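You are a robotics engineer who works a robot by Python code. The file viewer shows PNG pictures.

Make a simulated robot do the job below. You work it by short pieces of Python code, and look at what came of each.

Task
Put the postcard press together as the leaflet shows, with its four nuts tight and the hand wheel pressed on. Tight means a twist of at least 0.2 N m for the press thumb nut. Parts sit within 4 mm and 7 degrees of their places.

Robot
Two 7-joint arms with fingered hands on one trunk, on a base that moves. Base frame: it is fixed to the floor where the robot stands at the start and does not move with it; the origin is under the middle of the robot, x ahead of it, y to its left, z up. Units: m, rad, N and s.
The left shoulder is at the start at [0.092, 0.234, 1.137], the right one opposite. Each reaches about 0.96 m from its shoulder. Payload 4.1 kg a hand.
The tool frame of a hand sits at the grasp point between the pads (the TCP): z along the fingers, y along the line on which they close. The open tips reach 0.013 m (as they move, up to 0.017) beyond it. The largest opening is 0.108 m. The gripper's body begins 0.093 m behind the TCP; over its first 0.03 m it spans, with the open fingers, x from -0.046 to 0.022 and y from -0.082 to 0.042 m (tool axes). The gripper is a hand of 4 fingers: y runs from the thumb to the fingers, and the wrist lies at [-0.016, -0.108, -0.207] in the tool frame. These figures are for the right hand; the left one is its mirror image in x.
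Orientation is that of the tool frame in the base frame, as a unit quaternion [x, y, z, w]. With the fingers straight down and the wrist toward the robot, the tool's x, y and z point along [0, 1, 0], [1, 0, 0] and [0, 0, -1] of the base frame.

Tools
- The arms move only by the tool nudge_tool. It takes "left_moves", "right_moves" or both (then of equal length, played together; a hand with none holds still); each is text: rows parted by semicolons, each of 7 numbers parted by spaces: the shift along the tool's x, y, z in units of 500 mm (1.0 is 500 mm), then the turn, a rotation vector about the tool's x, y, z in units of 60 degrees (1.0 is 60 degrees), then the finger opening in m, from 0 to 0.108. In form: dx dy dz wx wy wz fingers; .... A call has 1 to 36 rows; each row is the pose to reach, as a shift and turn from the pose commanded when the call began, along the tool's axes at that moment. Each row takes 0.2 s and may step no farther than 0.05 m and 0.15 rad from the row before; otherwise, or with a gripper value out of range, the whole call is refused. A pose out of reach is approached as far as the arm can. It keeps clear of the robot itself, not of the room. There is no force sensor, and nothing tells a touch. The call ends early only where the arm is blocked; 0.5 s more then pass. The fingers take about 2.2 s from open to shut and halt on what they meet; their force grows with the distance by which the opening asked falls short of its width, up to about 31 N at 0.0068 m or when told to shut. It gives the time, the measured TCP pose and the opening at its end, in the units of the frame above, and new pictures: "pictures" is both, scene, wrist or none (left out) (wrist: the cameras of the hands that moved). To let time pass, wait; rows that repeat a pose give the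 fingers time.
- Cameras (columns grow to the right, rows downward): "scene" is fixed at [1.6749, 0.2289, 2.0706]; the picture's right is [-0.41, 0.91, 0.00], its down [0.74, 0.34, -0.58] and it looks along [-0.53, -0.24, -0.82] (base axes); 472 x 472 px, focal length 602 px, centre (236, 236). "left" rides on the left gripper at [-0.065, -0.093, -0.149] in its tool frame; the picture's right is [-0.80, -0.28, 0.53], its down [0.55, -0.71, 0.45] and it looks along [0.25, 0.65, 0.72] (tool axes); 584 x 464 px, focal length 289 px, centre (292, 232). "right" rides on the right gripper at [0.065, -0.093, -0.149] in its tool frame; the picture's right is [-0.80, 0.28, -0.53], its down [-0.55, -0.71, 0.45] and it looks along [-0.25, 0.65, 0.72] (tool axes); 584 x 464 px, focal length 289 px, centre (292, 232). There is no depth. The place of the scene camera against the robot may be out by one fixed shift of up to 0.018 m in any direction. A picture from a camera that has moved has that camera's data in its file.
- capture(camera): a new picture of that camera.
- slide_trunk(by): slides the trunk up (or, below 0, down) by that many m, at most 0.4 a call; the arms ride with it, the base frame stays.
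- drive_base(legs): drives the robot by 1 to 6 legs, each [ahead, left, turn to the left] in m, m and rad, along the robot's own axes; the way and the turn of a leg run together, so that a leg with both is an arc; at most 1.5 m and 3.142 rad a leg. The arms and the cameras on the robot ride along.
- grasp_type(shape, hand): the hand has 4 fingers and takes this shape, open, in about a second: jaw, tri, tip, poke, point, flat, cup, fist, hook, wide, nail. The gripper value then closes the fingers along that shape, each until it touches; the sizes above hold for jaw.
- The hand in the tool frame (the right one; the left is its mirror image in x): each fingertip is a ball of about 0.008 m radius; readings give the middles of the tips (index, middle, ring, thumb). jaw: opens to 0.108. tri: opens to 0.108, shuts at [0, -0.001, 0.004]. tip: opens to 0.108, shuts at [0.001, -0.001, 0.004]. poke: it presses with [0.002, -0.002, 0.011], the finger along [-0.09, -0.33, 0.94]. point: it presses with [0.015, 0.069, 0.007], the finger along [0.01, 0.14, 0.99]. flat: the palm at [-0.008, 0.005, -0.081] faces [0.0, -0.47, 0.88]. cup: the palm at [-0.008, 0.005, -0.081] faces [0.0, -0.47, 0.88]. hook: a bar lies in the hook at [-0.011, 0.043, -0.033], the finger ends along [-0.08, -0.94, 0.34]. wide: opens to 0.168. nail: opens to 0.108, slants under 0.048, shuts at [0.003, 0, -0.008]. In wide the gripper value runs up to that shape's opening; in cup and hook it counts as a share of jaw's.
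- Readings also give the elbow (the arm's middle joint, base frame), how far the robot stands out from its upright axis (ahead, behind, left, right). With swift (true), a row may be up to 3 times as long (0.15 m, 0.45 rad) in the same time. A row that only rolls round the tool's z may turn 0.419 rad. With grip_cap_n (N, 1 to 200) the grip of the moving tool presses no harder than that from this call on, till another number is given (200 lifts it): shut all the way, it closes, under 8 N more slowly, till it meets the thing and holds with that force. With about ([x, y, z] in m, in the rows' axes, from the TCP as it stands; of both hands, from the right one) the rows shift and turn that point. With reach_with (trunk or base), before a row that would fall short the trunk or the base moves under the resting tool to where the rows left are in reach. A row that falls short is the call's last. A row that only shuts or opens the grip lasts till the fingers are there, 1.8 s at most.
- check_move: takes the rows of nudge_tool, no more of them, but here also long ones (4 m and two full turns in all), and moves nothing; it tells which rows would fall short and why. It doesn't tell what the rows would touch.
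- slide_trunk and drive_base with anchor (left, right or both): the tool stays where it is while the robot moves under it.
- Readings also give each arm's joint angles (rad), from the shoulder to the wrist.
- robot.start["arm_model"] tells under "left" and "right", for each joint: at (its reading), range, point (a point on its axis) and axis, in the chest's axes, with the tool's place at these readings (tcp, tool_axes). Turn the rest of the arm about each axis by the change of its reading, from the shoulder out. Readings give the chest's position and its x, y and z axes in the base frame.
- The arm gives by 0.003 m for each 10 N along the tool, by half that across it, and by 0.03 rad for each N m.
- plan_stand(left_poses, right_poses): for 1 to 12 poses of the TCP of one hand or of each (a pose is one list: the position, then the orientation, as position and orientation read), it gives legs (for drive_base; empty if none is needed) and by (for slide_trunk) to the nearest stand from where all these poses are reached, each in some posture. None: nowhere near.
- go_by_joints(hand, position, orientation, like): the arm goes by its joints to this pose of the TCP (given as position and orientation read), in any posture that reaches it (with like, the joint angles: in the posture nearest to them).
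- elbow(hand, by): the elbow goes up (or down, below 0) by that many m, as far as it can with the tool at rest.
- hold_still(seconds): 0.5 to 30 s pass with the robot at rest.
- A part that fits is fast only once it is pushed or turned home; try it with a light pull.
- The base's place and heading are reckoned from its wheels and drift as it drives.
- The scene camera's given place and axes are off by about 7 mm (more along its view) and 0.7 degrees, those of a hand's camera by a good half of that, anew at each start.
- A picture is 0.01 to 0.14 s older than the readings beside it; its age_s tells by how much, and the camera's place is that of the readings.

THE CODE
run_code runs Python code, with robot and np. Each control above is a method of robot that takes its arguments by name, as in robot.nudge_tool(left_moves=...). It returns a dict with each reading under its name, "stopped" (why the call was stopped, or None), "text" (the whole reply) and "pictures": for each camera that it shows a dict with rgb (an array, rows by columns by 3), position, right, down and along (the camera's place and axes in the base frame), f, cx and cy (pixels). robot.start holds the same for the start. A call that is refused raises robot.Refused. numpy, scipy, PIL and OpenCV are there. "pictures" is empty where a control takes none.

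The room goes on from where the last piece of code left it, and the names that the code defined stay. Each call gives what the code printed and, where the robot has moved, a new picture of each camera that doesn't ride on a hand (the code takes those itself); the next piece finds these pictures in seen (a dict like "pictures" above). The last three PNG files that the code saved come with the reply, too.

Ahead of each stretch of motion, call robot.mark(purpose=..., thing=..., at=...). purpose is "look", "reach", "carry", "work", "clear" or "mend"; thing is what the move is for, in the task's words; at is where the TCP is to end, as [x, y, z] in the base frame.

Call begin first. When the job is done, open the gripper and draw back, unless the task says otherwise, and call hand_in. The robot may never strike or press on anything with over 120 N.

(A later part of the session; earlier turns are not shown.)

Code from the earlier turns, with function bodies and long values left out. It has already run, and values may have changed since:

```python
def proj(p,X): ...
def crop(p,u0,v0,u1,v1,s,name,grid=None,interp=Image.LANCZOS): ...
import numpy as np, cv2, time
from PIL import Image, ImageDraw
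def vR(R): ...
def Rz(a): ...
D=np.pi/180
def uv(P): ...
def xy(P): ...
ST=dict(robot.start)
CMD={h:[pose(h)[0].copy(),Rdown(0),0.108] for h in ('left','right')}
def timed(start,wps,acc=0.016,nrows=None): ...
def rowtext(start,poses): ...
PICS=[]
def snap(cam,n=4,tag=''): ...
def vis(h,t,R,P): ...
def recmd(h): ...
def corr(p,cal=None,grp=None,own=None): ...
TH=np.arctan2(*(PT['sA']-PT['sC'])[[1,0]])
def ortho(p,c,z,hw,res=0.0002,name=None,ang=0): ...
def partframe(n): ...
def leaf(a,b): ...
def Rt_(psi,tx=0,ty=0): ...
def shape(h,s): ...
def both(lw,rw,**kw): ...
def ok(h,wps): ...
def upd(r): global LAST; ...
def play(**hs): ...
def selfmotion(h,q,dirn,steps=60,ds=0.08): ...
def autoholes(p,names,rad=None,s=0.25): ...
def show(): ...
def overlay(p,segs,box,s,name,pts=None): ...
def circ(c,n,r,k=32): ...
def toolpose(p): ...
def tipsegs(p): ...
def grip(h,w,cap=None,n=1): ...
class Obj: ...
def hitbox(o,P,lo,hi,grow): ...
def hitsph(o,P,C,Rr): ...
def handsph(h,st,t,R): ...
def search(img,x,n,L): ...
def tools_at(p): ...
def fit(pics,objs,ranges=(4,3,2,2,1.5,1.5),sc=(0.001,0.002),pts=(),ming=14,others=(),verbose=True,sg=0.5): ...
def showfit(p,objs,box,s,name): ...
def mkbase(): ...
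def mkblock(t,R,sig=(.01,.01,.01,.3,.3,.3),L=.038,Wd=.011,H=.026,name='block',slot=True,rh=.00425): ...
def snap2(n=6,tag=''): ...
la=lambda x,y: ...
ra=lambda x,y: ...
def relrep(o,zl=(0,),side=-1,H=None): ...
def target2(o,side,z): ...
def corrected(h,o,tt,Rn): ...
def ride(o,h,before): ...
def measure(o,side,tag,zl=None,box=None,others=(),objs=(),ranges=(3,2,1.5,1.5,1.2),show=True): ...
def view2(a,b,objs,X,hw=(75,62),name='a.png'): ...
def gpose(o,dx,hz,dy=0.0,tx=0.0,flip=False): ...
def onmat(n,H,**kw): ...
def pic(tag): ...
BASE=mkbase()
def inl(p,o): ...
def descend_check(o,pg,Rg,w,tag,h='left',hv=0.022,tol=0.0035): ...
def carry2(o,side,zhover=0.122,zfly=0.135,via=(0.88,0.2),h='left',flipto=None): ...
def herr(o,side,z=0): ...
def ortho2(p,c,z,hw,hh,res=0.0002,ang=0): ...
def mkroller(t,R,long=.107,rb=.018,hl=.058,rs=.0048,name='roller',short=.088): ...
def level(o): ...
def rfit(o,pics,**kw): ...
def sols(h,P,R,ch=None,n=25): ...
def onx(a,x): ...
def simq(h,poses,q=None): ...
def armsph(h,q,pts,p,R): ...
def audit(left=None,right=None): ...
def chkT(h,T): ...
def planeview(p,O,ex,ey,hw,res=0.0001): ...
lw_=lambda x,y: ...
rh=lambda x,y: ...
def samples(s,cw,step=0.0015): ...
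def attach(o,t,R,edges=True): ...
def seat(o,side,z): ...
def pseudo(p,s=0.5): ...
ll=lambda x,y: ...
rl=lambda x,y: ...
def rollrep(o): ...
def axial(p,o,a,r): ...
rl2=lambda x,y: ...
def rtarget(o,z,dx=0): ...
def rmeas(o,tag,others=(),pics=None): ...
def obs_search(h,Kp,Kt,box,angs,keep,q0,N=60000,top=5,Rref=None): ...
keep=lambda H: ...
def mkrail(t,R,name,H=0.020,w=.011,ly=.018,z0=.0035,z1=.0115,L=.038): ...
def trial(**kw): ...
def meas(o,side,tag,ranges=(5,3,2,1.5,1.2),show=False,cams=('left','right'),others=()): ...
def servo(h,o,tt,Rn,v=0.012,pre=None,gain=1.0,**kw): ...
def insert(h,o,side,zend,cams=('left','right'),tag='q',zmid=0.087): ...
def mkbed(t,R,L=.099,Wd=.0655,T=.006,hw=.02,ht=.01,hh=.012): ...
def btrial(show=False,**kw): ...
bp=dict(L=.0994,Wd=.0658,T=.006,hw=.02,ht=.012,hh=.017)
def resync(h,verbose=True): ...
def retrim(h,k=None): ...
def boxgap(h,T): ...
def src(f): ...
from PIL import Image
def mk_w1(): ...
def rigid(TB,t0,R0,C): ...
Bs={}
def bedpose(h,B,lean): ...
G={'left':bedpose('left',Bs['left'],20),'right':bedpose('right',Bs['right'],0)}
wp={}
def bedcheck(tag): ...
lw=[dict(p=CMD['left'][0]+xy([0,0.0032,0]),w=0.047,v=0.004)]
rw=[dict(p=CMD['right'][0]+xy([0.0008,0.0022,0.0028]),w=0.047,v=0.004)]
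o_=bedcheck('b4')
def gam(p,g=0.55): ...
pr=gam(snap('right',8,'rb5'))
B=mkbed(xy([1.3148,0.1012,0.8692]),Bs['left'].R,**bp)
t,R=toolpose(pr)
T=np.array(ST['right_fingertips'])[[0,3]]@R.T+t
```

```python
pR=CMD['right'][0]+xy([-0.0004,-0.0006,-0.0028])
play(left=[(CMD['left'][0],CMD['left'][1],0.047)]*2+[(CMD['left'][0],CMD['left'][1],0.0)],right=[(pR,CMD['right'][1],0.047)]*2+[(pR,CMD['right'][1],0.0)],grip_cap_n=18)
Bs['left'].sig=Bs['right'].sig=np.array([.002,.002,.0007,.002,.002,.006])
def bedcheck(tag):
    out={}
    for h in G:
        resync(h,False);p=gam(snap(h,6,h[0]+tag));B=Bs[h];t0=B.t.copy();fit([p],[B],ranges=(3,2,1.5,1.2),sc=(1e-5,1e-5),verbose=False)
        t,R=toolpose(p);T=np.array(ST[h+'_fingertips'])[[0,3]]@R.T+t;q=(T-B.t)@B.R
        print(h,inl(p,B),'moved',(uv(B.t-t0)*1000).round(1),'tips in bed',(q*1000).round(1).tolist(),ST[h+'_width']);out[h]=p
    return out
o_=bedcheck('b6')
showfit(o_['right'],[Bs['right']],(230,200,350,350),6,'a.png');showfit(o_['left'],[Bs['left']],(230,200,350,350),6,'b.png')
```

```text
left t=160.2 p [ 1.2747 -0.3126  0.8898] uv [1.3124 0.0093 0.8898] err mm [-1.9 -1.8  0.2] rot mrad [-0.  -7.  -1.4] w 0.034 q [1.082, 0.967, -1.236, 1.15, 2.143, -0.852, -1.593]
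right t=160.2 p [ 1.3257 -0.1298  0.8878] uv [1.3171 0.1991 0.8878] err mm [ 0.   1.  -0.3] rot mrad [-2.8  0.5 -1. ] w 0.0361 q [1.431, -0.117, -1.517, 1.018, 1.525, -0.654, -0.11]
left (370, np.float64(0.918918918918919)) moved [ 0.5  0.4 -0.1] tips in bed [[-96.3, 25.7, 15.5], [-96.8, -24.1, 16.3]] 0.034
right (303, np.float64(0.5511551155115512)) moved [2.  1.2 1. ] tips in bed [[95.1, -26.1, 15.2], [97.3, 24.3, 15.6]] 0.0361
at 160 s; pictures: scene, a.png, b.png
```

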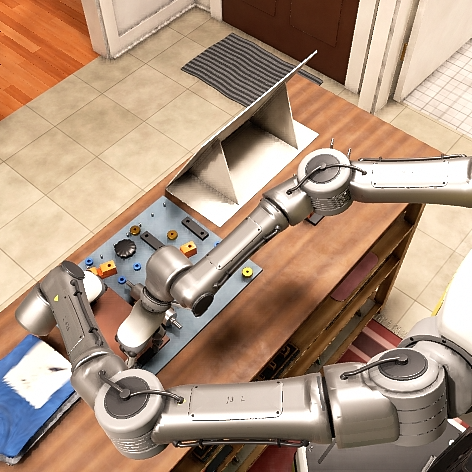

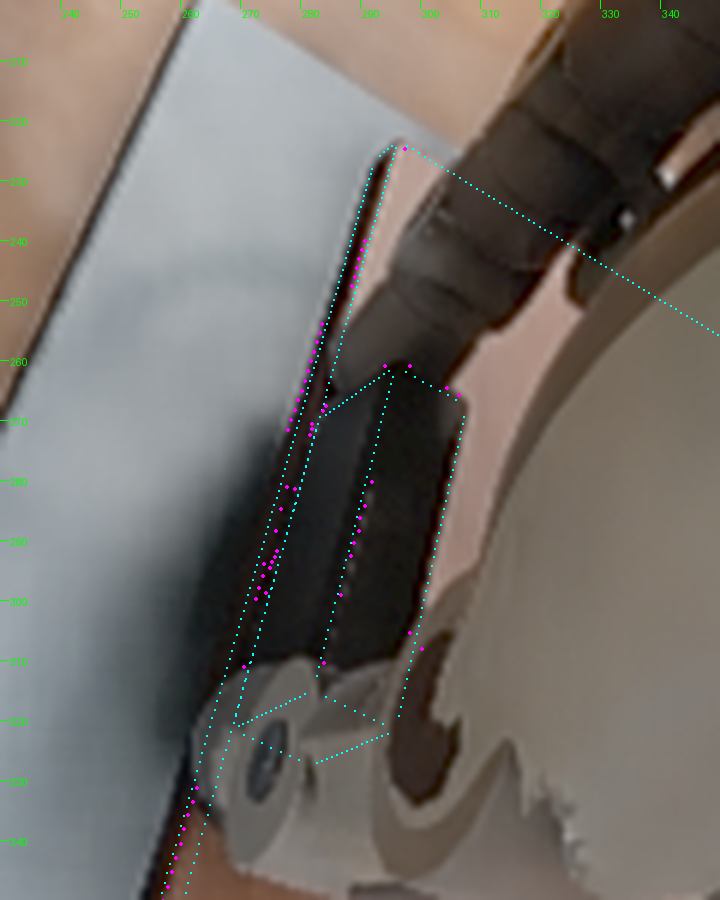

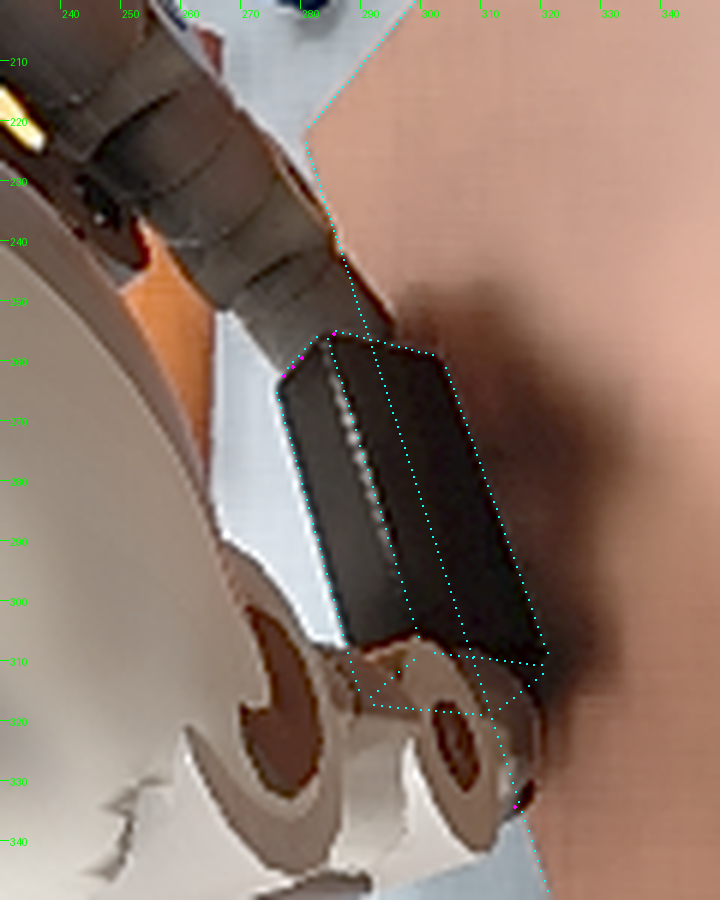

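```python
BASE.t=xy([0.6995,0.1998,0.8734]);BASE.R=Rz(TH-0.15*D)
BED=mkbed((Bs['left'].t+Bs['right'].t)/2,Bs['left'].R,**bp);BED.R=Rz(np.arctan2(BED.R[1,0],BED.R[0,0]))
def bedmove(wps,check=True,run=True,squeeze=0.0):
    TB=timed([BED.t,BED.R,0],wps);T={}
    for h,s in(('left',1),('right',-1)):
        C=[CMD[h][0]+BED.R[:,0]*s*squeeze,CMD[h][1],CMD[h][2]];T[h]=rigid(TB,BED.t,BED.R,C)
    if check:
        ix=np.linspace(0,len(TB)-1,min(36,len(TB))).astype(int)
        r=robot.check_move(**{h+'_moves':rowtext(CMD[h],[T[h][i] for i in ix]) for h in T});print(len(TB),r['text'][:200].replace('\n',' | '))
        if 'short' in r['text']: return False
    if run: play(**T);BED.t=TB[-1][0];BED.R=TB[-1][1]
    return True
Rf=BASE.R@Rz(np.pi/2)
def carrywps():
    return [dict(p=np.array([*BED.t[:2],0.945]),r=0.03,v=0.025),dict(p=xy([1.15,0.19,0.995]),r=0.06,v=0.035),dict(p=xy([0.9,0.2,1.003]),R=Rf,r=0.05,v=0.035),dict(p=BASE.W([0,0,0.128]),r=0.012,v=0.03),dict(p=BASE.W([0,0,0.062]),v=0.015)]
if bedmove(carrywps(),run=False):
    robot.mark(purpose='carry',thing='bed',at=BASE.W([0,0.095,0.06]).tolist())
    bedmove([dict(p=BED.t+[0,0,0.022],v=0.01)],check=False,squeeze=0.0004)
    for h in G: Bs[h].t=Bs[h].t+[0,0,0.022];Bs[h].sig=np.array([.002,.002,.002,.02,.02,.01])
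    o_=bedcheck('b7')
    showfit(o_['right'],[Bs['right']],(150,150,584,464),2.3,'a.png');showfit(o_['left'],[Bs['left']],(220,0,584,464),2,'b.png')
```

```text
28 every row is in reach | left fingertips at the last pose, as now bent (base frame): [[0.678, -0.064, 0.949], [0.709, -0.056, 1.015], [0.707, -0.07, 1.028], [0.727, -0.076, 0.95]] | right fingertips at the
left t=161.3 p [ 1.276 -0.313  0.914] uv [1.3138 0.0093 0.914 ] err mm [-0.7 -2.6  2.4] rot mrad [-1.  -2.7 -2.1] w 0.0338 q [1.1, 0.997, -1.232, 1.19, 2.136, -0.86, -1.559]
right t=161.3 p [ 1.3247 -0.1295  0.9111] uv [1.316  0.1991 0.9111] err mm [-0.9  1.7  1. ] rot mrad [-2.8  0.5 -1. ] w 0.0361 q [1.463, -0.094, -1.513, 1.056, 1.532, -0.663, -0.08]
left (332, np.float64(0.7891566265060241)) moved [-0.4 -1.   0.1] tips in bed [[-96.1, 25.9, 15.1], [-97.6, -23.9, 15.6]] 0.0338
right (403, np.float64(0.739454094292804)) moved [ 1.7  1.5 -7.6] tips in bed [[95.0, -24.8, 13.3], [96.7, 25.3, 16.5]] 0.0361
at 161 s; pictures: scene, a.png, b.png
```

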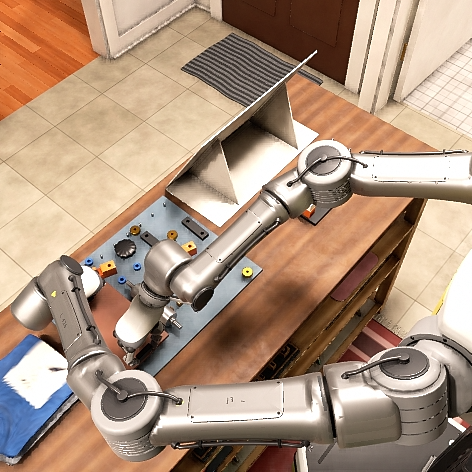

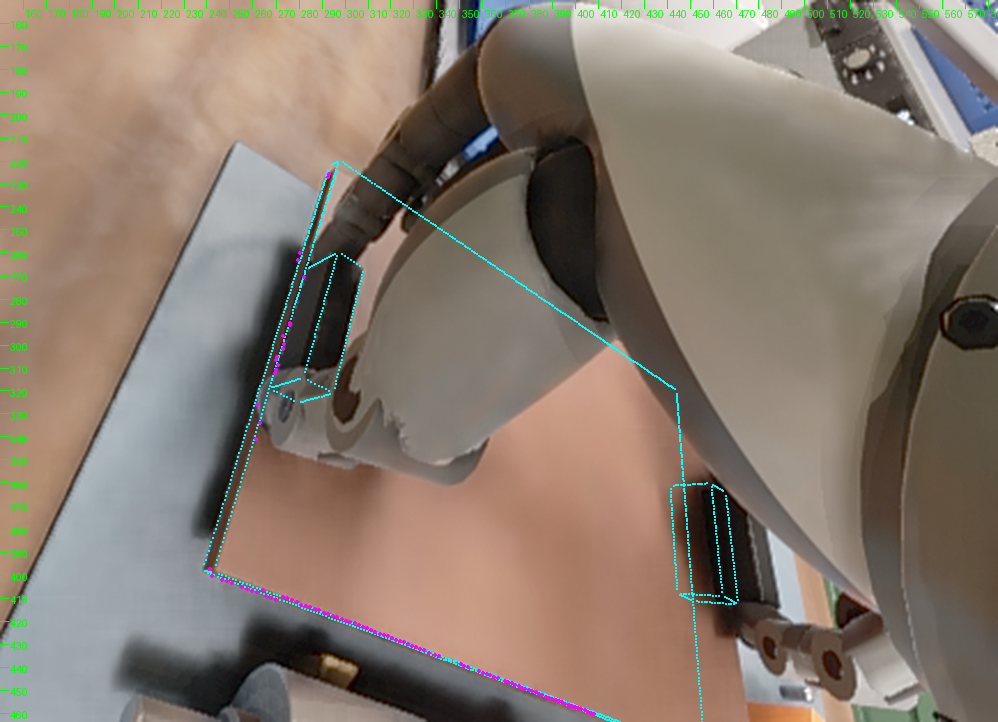

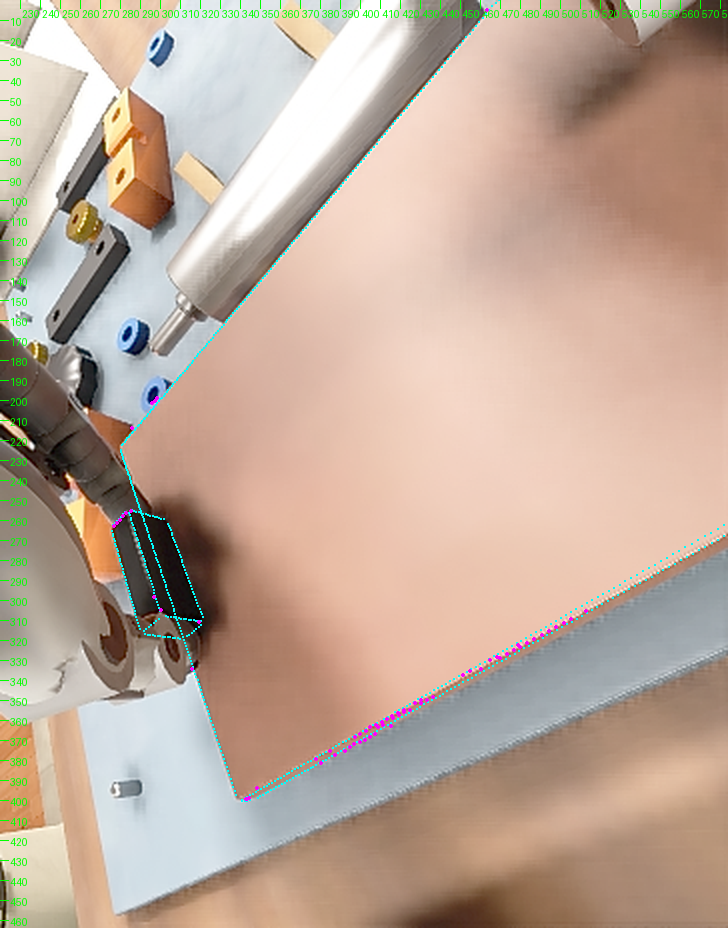

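```python
wps=carrywps()
if bedmove(wps):
    for h in G: resync(h)
    print(ST['left_fingertips'],ST['right_fingertips'])
    tl={h:recmd(h) for h in CMD};ps=[gam(snap(c,5,c[0]+'bed1'),0.7) for c in('left','right')]
    for p in ps: p['tools']=tl
    BED.sig=np.array([.003]*3+[.02]*3)
    fit(ps,[BASE,BED],ranges=(5,3,2,1.5,1.2),sc=(.0012,.002))
    showfit(ps[0],[BASE,BED],(220,0,584,464),2.2,'a.png');showfit(ps[1],[BASE,BED],(150,150,584,464),2.5,'b.png')
```

```text
27 every row is in reach | left fingertips at the last pose, as now bent (base frame): [[0.679, -0.064, 0.949], [0.709, -0.056, 1.015], [0.707, -0.07, 1.028], [0.727, -0.076, 0.95]] | right fingertips at the
left t=167.2 p [ 0.7018 -0.0692  0.9517] uv [0.6974 0.1049 0.9517] err mm [-1.3 -3.1 -2.9] rot mrad [-2.2 -1.2 -5.5] w 0.0333 q [1.452, 0.084, -1.541, 1.225, 1.133, -0.602, -0.005]
right t=167.2 p [0.7536 0.1149 0.9546] uv [0.7025 0.2961 0.9546] err mm [2.2 1.5 1.6] rot mrad [-2.8  0.4  0.1] w 0.0355 q [1.29, 1.494, -1.67, 2.251, 1.936, -0.569, -0.817]
left cam-derived minus cmd mm [-1.7 -1.5 -3.5] mrad [-1.5  1.8 -5. ]
right cam-derived minus cmd mm [0.9 3.3 1. ] mrad [-1.7 -2.9  1.2]
[[-0.0008, 0.0243, 0.0039], [0.0089, -0.0019, -0.0636], [0.0268, -0.0039, -0.0708], [0.002, -0.0243, 0.0035]] [[-0.0001, 0.0249, 0.0052], [-0.0088, -0.0017, -0.0624], [-0.0268, -0.0046, -0.071], [-0.0019, -0.0256, 0.0034]]
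   lbed1 base 180 med|r| 0.23 in 0.86;   lbed1 bed 332 med|r| 0.17 in 0.86;   rbed1 base 111 med|r| 0.20 in 0.90;   rbed1 bed 341 med|r| 0.33 in 0.70;
   base t [0.6992 0.1997 0.8733] moved [-0.3 -0.1 -0.1 -0.  -0.  -1.7] sd [0.8 0.8 0.3 0.  0.  1.7]
   bed t [0.6993 0.2008 0.9333] moved [ -0.2   1.   -2.1  26.5  -5.1 -13.7] sd [0.8 0.8 0.3 1.6 1.7 1.5]
   own lbed1 [0.5 0.2 0.  1.2 1.1 0.6]
   own rbed1 [-0.4 -0.3  1.7  0.2  2.3 -0.7]
at 167 s; pictures: scene, a.png, b.png
```

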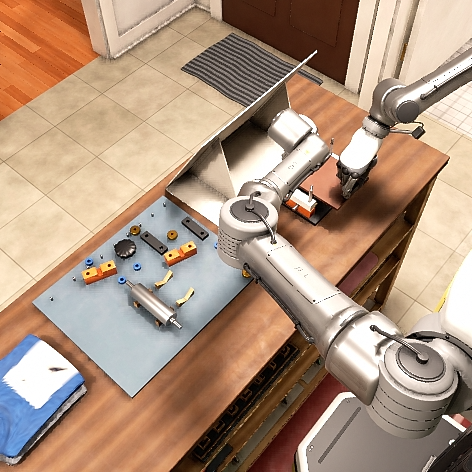

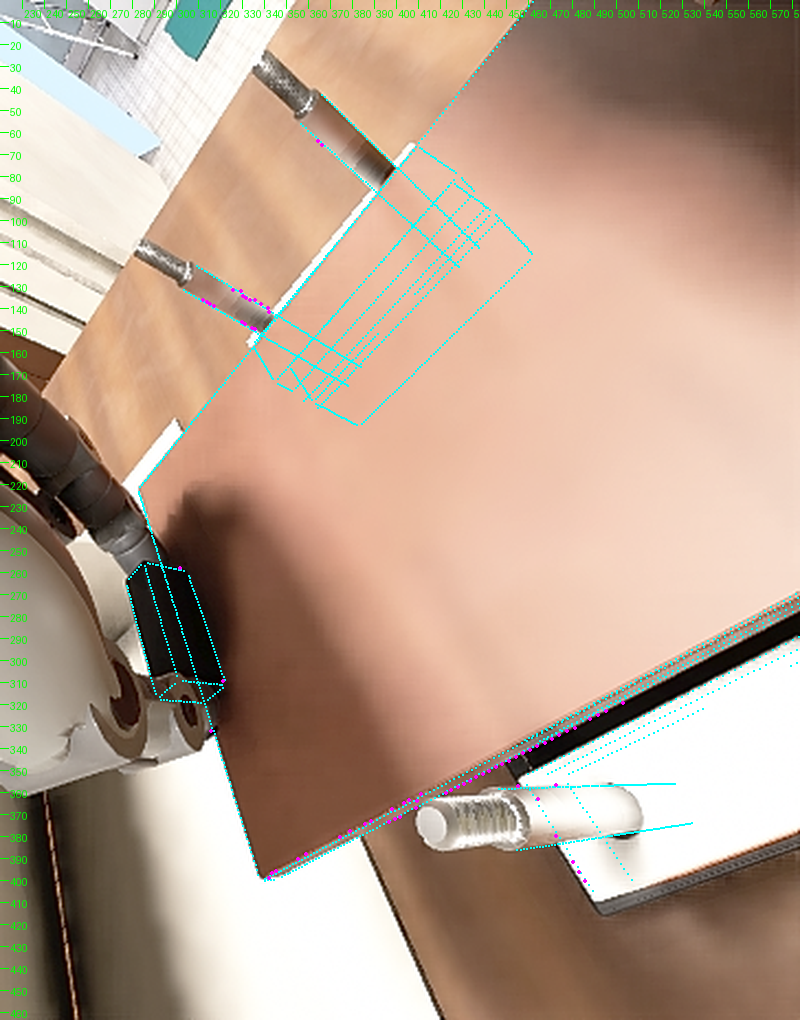

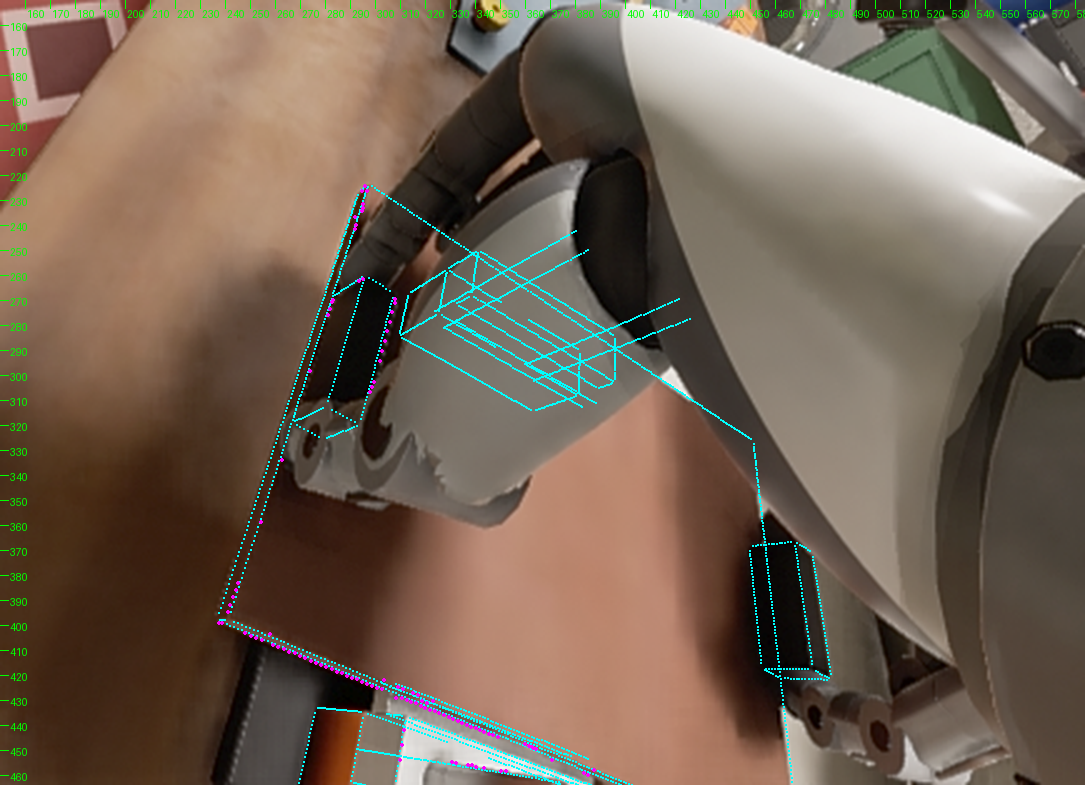

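```python
def bedmeas(tag,show=True):
    global ps
    tl={h:recmd(h) for h in CMD};ps=[gam(snap(c,5,c[0]+tag),0.7) for c in('left','right')]
    for p in ps: p['tools']=tl
    BED.sig=np.array([.003]*3+[.02]*3)
    fit(ps,[BASE,BED],ranges=(4,3,2,1.5,1.2),sc=(.0012,.002),verbose=False)
    q=(BED.W([[x,y,0] for x in(-.038,.038) for y in(-.0655,.0655)])-BASE.t)@BASE.R
    print(tag,[(inl(p,x)[0],float(round(inl(p,x)[1],2))) for p in ps for x in(BASE,BED)],'centre',((BED.t-BASE.t)@BASE.R*1000).round(1),'rot',(vR(BASE.R.T@BED.R@Rz(-np.pi/2))/D).round(2),'edges',(q*1000).round(1).tolist())
    if show:
        showfit(ps[0],[BASE,BED],(400,250,584,440),5,'a.png');showfit(ps[1],[BASE,BED],(220,370,440,464),5,'b.png');showfit(ps[0],[BASE,BED],(310,20,450,190),5,'c.png')
Rf=BASE.R@Rz(np.pi/2)
bedmove([dict(p=BASE.W([0,0.0003,0.0505]),R=Rf,v=0.005,om=0.02)],check=False)
bedmeas('bed2')
```

```text
left t=169.1 p [ 0.7052 -0.0681  0.9449] uv [0.7004 0.1068 0.9449] err mm [ 1.  -1.6 -2.7] rot mrad [-2.1  1.  -3.5] w 0.0331 q [1.426, 0.089, -1.55, 1.246, 1.03, -0.6, 0.068]
right t=169.1 p [0.7506 0.1157 0.943 ] uv [0.6994 0.2961 0.943 ] err mm [0.3 2.3 1.9] rot mrad [ 6.7  2.9 -1.9] w 0.0358 q [1.269, 1.485, -1.686, 2.253, 1.88, -0.538, -0.813]
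bed2 [(239, 0.85), (299, 0.81), (70, 0.64), (294, 0.74)] centre [-0.4 -0.1 47.5] rot [-0.54  0.35  1.25] edges [[65.9, -36.6, 47.4], [-65.1, -39.5, 48.2], [64.2, 39.3, 46.7], [-66.7, 36.5, 47.5]]
at 169 s; pictures: scene, a.png, b.png, c.png
```

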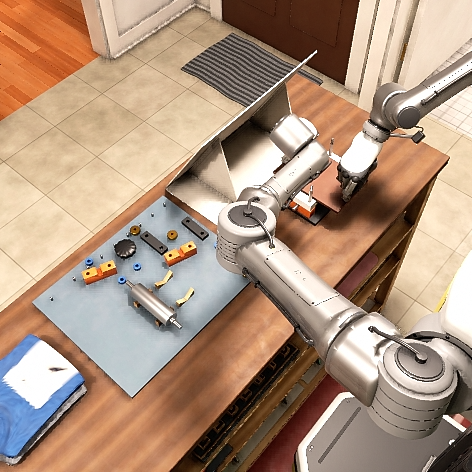

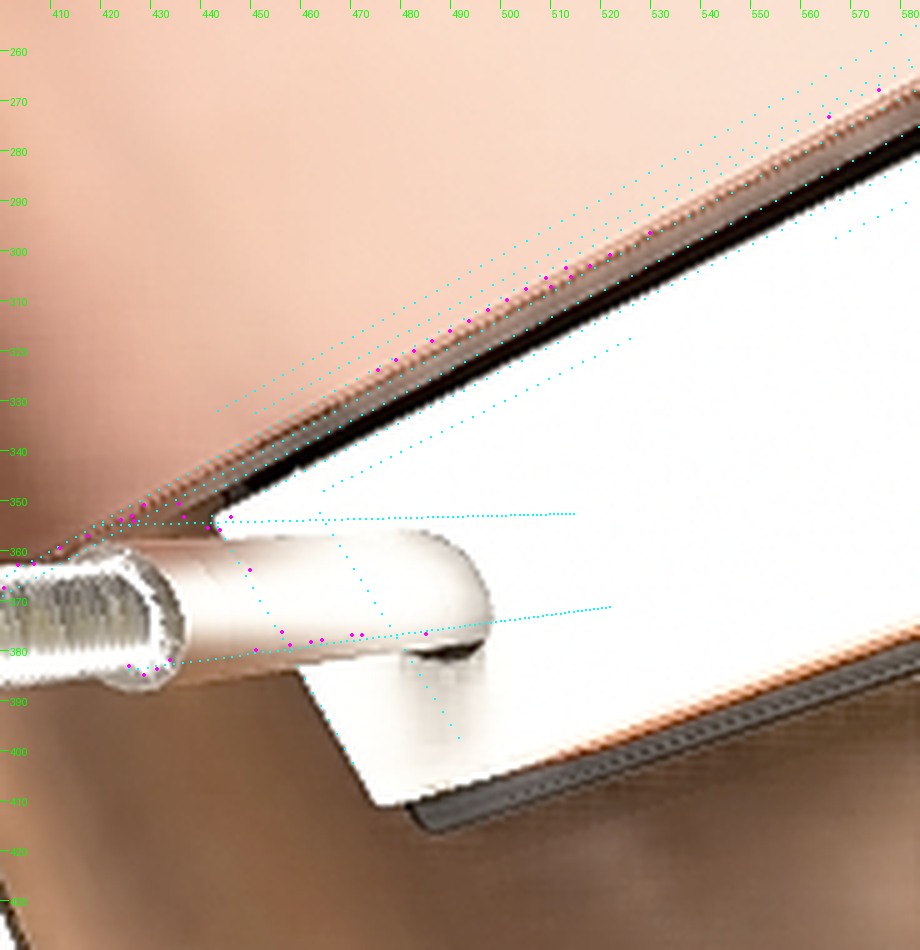

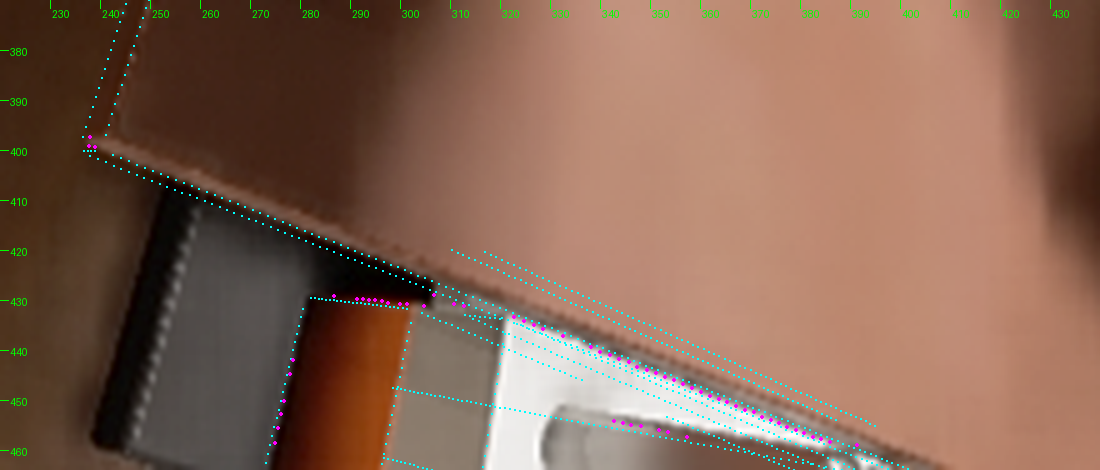

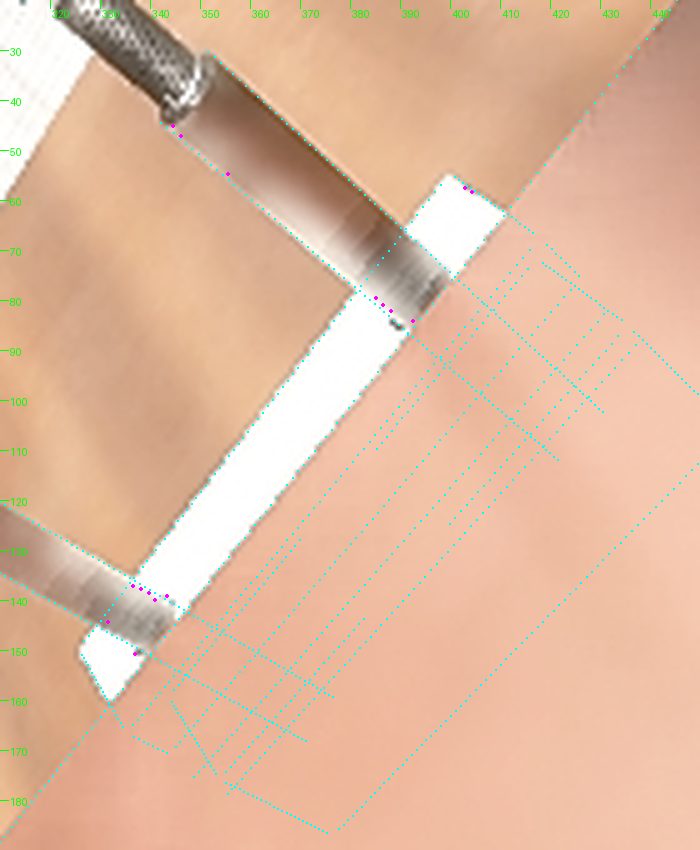

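```python
def rect(p,u0,u1,v0,v1,z,su=40,sv=8):
    c=corr(p);U,V=np.meshgrid(np.arange(u0,u1,0.001/su),np.arange(v0,v1,0.001/sv),indexing='ij')
    q=proj(c,BASE.W(np.stack([U.ravel(),V.ravel(),np.full(U.size,z)],1))).reshape(*U.shape,2).astype(np.float32)-0.5
    im=Image.fromarray(cv2.remap(p['rgb'],q[...,0],q[...,1],cv2.INTER_CUBIC));d=ImageDraw.Draw(im)
    for k in range(int(np.ceil(u0*1000)),int(u1*1000)+1):
        y=(k-u0*1000)*su;d.line([(0,y),(10,y)],fill=(0,255,0));d.text((12,y-5),str(k),fill=(0,255,0))
        for v in range(-40,41,20): d.point([((v-v0*1000)*sv+j,y) for j in(-1,0,1)],fill=(0,255,255))
    for v in range(-40,41,20): d.text(((v-v0*1000)*sv,2),str(v),fill=(0,255,0))
    return np.array(im)
def gaps(z=0.0473):
    Image.fromarray(np.vstack([rect(ps[0],.060,.071,-.06,.06,z),rect(ps[1],-.071,-.060,-.06,.06,z)])).save('a.png')
    for p in ps: print(((corr(p)['position']-BASE.t)@BASE.R*1000).round(1))
gaps()
```

```text
[ 93.2  24.3 179. ]
[-93.4 168.1 217.1]
at 169 s; pictures: a.png
```

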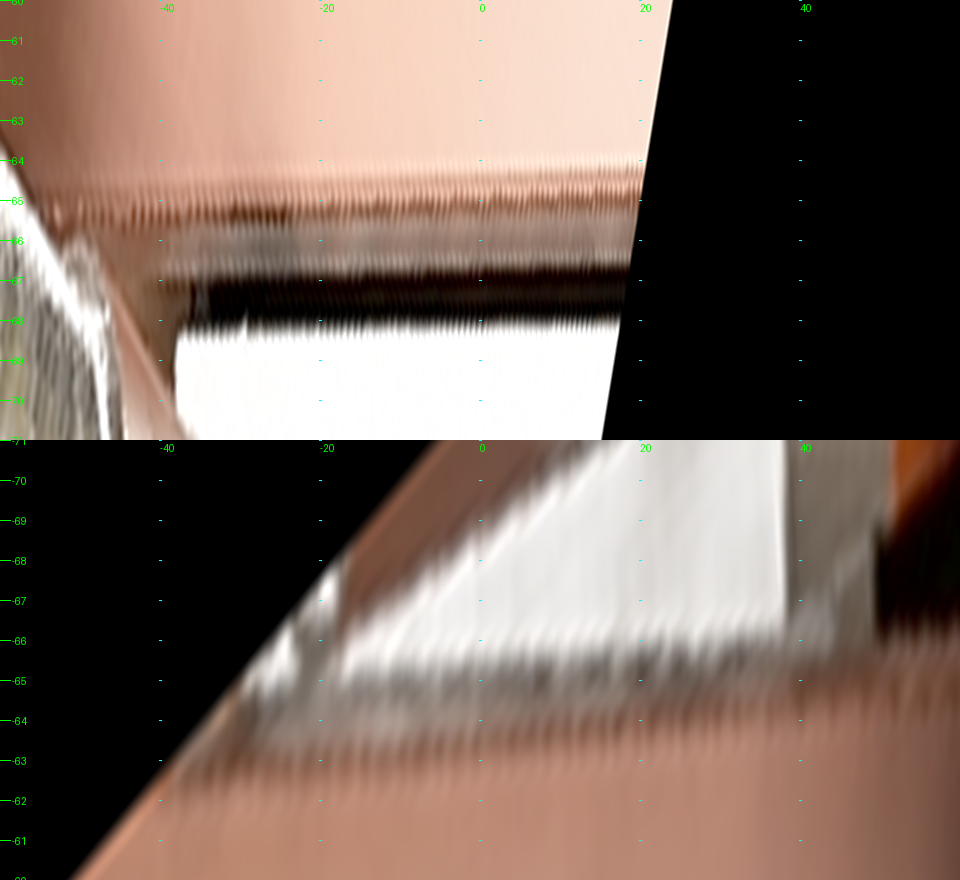

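```python
bedmove([dict(p=BED.t+[0,0,-0.0105],v=0.003)],check=False)
for h in G: resync(h)
BED.t=BASE.W([0,0,0.040]);BED.R=BASE.R@Rz(np.pi/2)
bedmeas('bed3',show=False);gaps()
showfit(ps[0],[BASE,BED],(310,20,450,190),5,'c.png');crop(ps[1],220,370,440,464,5,'b.png',grid=10)
print(ST['left_fingertips'],ST['right_fingertips'])
```

```text
left t=170.4 p [ 0.7033 -0.0686  0.936 ] uv [0.6987 0.1059 0.936 ] err mm [-0.9 -2.1 -1.1] rot mrad [-2.1  1.  -3.5] w 0.0331 q [1.414, 0.077, -1.555, 1.225, 1.026, -0.588, 0.058]
right t=170.4 p [0.7508 0.1135 0.935 ] uv [0.7001 0.294  0.935 ] err mm [0.5 0.1 4.4] rot mrad [ 5.1  1.7 -3.5] w 0.0353 q [1.253, 1.471, -1.689, 2.241, 1.866, -0.524, -0.813]
left cam-derived minus cmd mm [-0.1 -1.4 -1.5] mrad [-2.1  1.1 -1.4]
right cam-derived minus cmd mm [-0.4  0.1  3.7] mrad [ 2.1 -0.1 -6. ]
bed3 [(331, 0.79), (238, 0.87), (112, 0.96), (190, 0.73)] centre [-0.2  0.7 40.5] rot [-0.24 -0.2   0.4 ] edges [[65.5, -36.9, 40.9], [-65.5, -37.8, 40.4], [65.0, 39.1, 40.5], [-66.0, 38.2, 40.1]]
[ 91.4  23.8 169.8]
[-92.5 167.9 210.7]
[[-0.0008, 0.0243, 0.0039], [0.0089, -0.0019, -0.0636], [0.0268, -0.0039, -0.0708], [0.0019, -0.0256, 0.0027]] [[0.0017, 0.025, 0.0038], [-0.0088, -0.0017, -0.0624], [-0.0268, -0.0046, -0.071], [-0.0019, -0.0256, 0.0034]]
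at 170 s; pictures: scene, a.png, c.png, b.png
```

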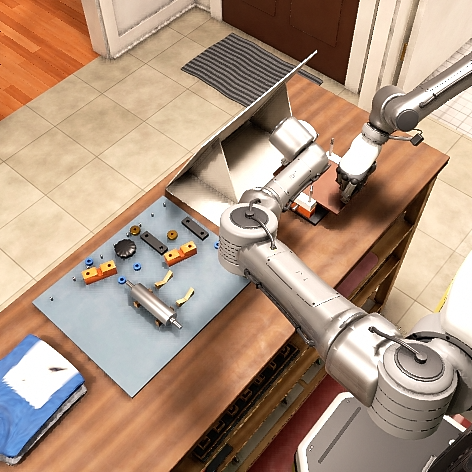

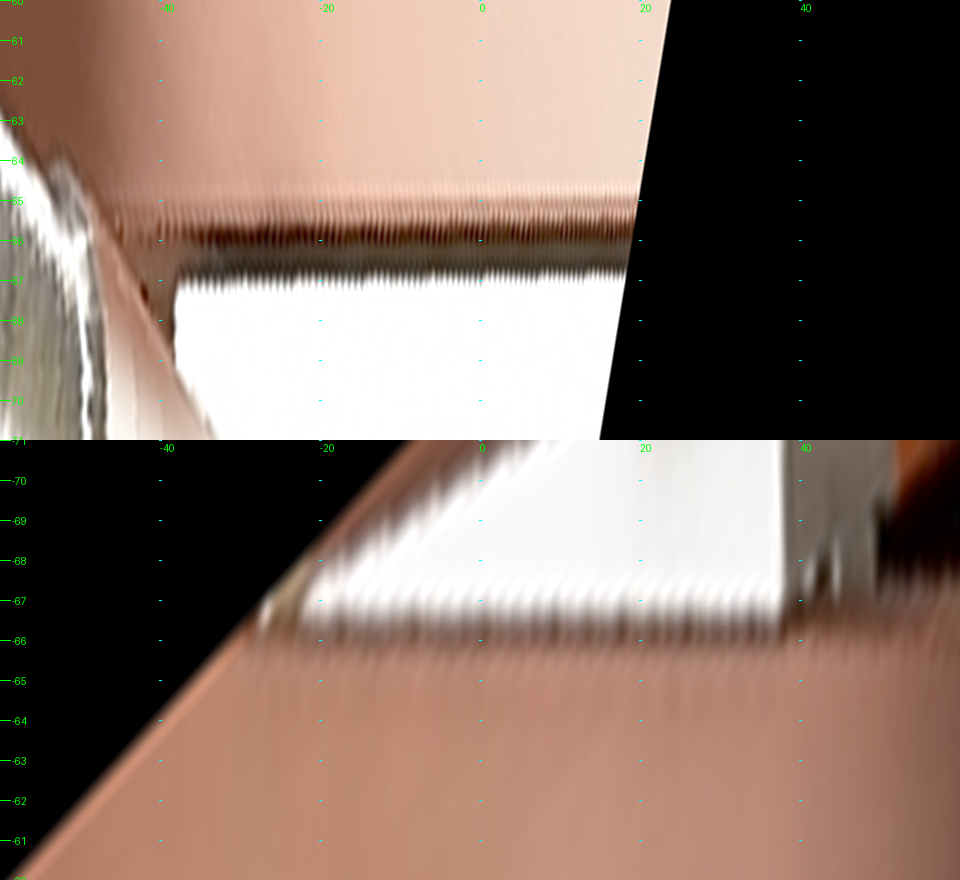

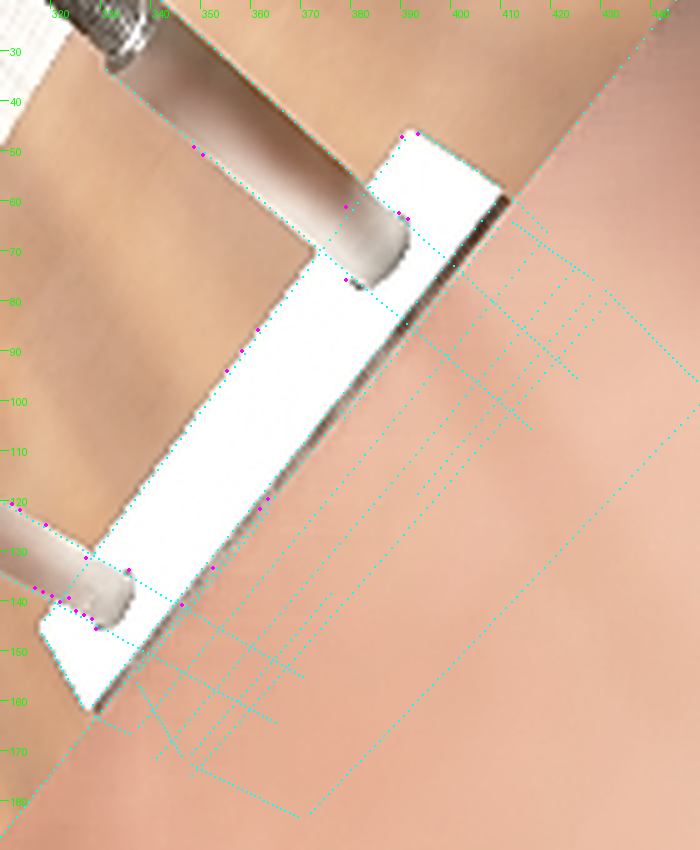

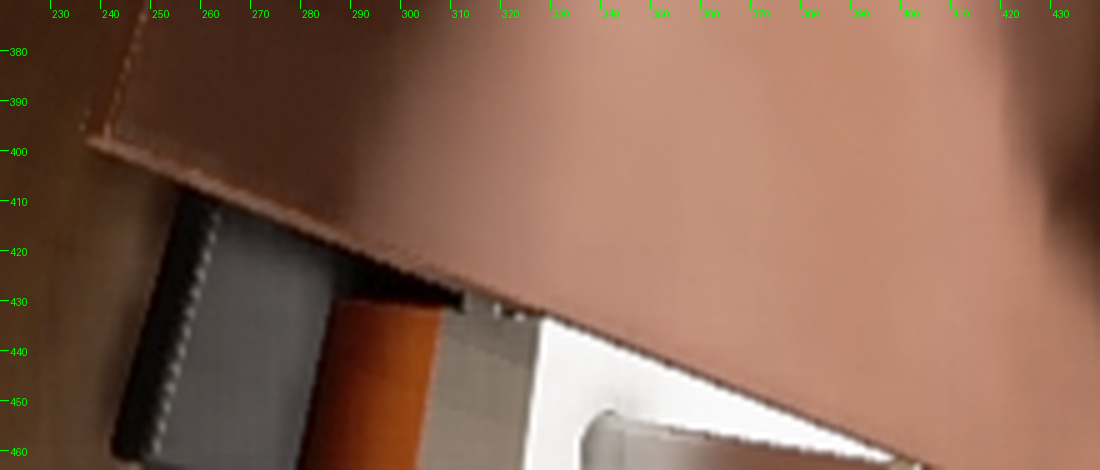

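```python
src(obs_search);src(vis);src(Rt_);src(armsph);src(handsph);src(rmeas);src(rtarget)
for p in PICS:
    if p['cam']=='right' and p['tag'] and p['tag'][0]=='R':
        t,R=toolpose(p);print(p['tag'],uv(t),round((np.arctan2(R[1,1],R[0,1])-TH)/D),uv(R[:,2]),np.round(p['st']['right_joint angles'],2))
```

```text
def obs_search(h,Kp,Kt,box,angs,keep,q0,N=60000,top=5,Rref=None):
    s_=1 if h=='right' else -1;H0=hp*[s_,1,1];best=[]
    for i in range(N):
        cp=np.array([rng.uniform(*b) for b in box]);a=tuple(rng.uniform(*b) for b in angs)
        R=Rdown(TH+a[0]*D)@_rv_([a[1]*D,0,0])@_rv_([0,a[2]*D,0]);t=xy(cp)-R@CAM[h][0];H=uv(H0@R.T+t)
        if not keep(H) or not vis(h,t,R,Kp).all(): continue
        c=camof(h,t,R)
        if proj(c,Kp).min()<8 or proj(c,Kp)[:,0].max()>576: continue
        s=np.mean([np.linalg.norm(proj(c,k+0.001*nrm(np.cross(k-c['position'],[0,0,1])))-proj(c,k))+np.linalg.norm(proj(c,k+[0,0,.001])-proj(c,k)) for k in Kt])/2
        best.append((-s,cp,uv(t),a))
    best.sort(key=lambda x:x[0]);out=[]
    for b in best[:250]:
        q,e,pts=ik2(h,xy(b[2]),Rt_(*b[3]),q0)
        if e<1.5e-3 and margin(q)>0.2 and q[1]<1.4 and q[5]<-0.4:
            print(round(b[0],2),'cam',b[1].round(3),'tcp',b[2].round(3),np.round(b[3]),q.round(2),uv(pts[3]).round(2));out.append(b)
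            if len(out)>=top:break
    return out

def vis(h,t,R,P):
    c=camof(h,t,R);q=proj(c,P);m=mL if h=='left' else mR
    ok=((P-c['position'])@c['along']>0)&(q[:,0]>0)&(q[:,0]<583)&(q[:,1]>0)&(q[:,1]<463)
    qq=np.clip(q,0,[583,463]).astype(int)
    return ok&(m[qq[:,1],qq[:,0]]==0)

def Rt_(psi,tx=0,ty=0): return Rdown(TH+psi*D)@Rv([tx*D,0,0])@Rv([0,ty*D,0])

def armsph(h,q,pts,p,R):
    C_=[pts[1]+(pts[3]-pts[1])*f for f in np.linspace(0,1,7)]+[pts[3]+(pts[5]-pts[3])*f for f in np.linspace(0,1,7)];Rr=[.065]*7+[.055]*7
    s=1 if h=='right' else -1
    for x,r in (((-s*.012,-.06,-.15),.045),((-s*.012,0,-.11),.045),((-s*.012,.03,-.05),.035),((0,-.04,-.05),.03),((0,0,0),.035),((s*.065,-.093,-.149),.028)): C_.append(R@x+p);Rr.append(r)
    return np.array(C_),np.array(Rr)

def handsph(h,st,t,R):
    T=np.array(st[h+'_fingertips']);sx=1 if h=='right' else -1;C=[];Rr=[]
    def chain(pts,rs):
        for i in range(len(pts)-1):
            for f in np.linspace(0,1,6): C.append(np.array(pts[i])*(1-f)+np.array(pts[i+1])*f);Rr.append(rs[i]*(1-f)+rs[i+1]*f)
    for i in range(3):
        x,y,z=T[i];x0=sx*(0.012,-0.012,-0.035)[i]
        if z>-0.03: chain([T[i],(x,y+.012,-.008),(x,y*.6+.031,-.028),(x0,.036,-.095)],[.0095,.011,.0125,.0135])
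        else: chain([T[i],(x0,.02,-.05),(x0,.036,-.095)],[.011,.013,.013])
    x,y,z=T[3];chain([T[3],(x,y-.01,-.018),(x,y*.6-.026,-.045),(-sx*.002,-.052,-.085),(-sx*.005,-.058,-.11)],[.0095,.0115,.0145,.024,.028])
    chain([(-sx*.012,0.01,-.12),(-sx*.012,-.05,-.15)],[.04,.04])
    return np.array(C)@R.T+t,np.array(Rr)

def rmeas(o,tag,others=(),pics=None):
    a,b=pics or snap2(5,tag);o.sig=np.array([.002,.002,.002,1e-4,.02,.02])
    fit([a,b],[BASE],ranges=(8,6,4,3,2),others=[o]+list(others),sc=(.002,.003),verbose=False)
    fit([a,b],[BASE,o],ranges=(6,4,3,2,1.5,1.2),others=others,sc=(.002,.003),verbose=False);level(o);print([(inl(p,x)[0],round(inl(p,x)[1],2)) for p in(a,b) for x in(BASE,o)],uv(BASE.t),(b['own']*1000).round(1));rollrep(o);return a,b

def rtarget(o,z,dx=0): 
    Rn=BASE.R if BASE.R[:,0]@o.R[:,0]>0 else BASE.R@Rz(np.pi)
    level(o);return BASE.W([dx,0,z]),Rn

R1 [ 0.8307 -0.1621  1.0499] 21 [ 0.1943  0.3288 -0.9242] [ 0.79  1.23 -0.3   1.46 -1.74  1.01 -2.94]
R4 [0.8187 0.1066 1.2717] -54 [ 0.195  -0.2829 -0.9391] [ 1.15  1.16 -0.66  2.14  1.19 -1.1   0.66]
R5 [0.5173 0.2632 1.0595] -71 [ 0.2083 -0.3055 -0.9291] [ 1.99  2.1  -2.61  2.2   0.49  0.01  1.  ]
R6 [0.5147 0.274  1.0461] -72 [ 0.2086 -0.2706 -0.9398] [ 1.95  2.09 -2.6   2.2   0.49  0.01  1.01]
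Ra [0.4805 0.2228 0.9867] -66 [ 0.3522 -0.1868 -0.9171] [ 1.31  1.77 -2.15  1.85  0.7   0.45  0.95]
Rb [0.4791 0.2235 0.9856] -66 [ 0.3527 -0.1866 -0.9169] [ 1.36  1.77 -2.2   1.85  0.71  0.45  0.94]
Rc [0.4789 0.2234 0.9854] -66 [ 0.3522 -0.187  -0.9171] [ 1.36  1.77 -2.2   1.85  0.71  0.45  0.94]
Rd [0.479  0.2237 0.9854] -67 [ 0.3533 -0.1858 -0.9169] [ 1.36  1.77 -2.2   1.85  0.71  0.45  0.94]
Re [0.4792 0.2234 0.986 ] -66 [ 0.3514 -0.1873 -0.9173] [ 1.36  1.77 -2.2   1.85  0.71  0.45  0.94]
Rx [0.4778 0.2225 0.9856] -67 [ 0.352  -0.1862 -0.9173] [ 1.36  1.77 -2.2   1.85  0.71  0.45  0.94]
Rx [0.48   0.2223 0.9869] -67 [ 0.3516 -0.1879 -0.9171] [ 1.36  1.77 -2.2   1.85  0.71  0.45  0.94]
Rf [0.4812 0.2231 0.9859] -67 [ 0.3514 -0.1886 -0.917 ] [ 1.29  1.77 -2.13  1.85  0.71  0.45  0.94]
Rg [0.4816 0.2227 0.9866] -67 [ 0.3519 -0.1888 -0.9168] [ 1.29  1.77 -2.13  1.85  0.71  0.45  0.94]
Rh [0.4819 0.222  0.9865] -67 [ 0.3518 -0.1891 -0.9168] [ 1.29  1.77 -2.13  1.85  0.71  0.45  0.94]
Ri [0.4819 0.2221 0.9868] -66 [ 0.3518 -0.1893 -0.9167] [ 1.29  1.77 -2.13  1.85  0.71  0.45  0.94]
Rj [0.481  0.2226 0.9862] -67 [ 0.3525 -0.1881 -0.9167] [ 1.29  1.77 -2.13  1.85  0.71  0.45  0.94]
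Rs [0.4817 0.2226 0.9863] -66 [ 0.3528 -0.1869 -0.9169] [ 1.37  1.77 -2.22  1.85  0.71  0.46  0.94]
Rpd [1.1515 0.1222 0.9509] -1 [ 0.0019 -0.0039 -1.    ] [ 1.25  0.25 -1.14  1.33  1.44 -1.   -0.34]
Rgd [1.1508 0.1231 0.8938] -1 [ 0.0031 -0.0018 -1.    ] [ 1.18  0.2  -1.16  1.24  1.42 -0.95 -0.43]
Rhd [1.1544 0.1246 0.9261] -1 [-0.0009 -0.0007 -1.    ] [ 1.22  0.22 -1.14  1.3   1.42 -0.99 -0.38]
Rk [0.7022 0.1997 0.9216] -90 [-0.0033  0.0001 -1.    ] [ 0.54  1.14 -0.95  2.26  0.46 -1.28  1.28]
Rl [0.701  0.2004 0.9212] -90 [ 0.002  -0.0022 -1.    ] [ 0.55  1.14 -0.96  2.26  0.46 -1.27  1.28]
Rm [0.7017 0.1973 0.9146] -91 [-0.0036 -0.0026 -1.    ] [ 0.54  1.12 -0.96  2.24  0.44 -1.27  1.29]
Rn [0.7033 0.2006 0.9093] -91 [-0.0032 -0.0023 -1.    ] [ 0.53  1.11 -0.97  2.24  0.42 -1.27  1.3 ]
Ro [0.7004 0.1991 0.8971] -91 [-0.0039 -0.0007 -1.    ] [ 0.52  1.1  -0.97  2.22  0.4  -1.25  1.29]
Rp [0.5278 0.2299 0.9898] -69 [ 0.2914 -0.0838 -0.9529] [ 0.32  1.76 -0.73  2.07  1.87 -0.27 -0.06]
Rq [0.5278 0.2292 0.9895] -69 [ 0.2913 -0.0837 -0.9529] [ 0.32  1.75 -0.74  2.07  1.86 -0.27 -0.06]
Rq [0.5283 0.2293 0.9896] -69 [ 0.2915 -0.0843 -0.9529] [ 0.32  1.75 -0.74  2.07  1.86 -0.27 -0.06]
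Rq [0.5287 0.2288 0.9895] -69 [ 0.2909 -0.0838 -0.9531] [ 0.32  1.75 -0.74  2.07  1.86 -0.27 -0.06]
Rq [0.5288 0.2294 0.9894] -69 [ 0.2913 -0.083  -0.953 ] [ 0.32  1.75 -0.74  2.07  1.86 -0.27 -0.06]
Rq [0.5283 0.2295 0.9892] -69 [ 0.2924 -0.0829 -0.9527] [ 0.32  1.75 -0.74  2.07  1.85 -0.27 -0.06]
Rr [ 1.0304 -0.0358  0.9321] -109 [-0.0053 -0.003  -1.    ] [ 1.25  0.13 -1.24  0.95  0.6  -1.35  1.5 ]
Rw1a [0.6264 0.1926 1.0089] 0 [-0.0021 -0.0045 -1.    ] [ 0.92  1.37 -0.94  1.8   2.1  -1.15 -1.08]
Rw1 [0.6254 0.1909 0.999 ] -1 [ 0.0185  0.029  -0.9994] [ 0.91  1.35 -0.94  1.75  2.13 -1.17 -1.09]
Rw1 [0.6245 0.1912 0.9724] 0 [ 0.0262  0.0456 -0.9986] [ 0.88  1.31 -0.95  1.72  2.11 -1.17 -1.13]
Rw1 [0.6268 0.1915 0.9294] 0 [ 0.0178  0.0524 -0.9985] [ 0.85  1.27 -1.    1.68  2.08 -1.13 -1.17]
at 170 s; pictures: none, as the robot has not moved
```

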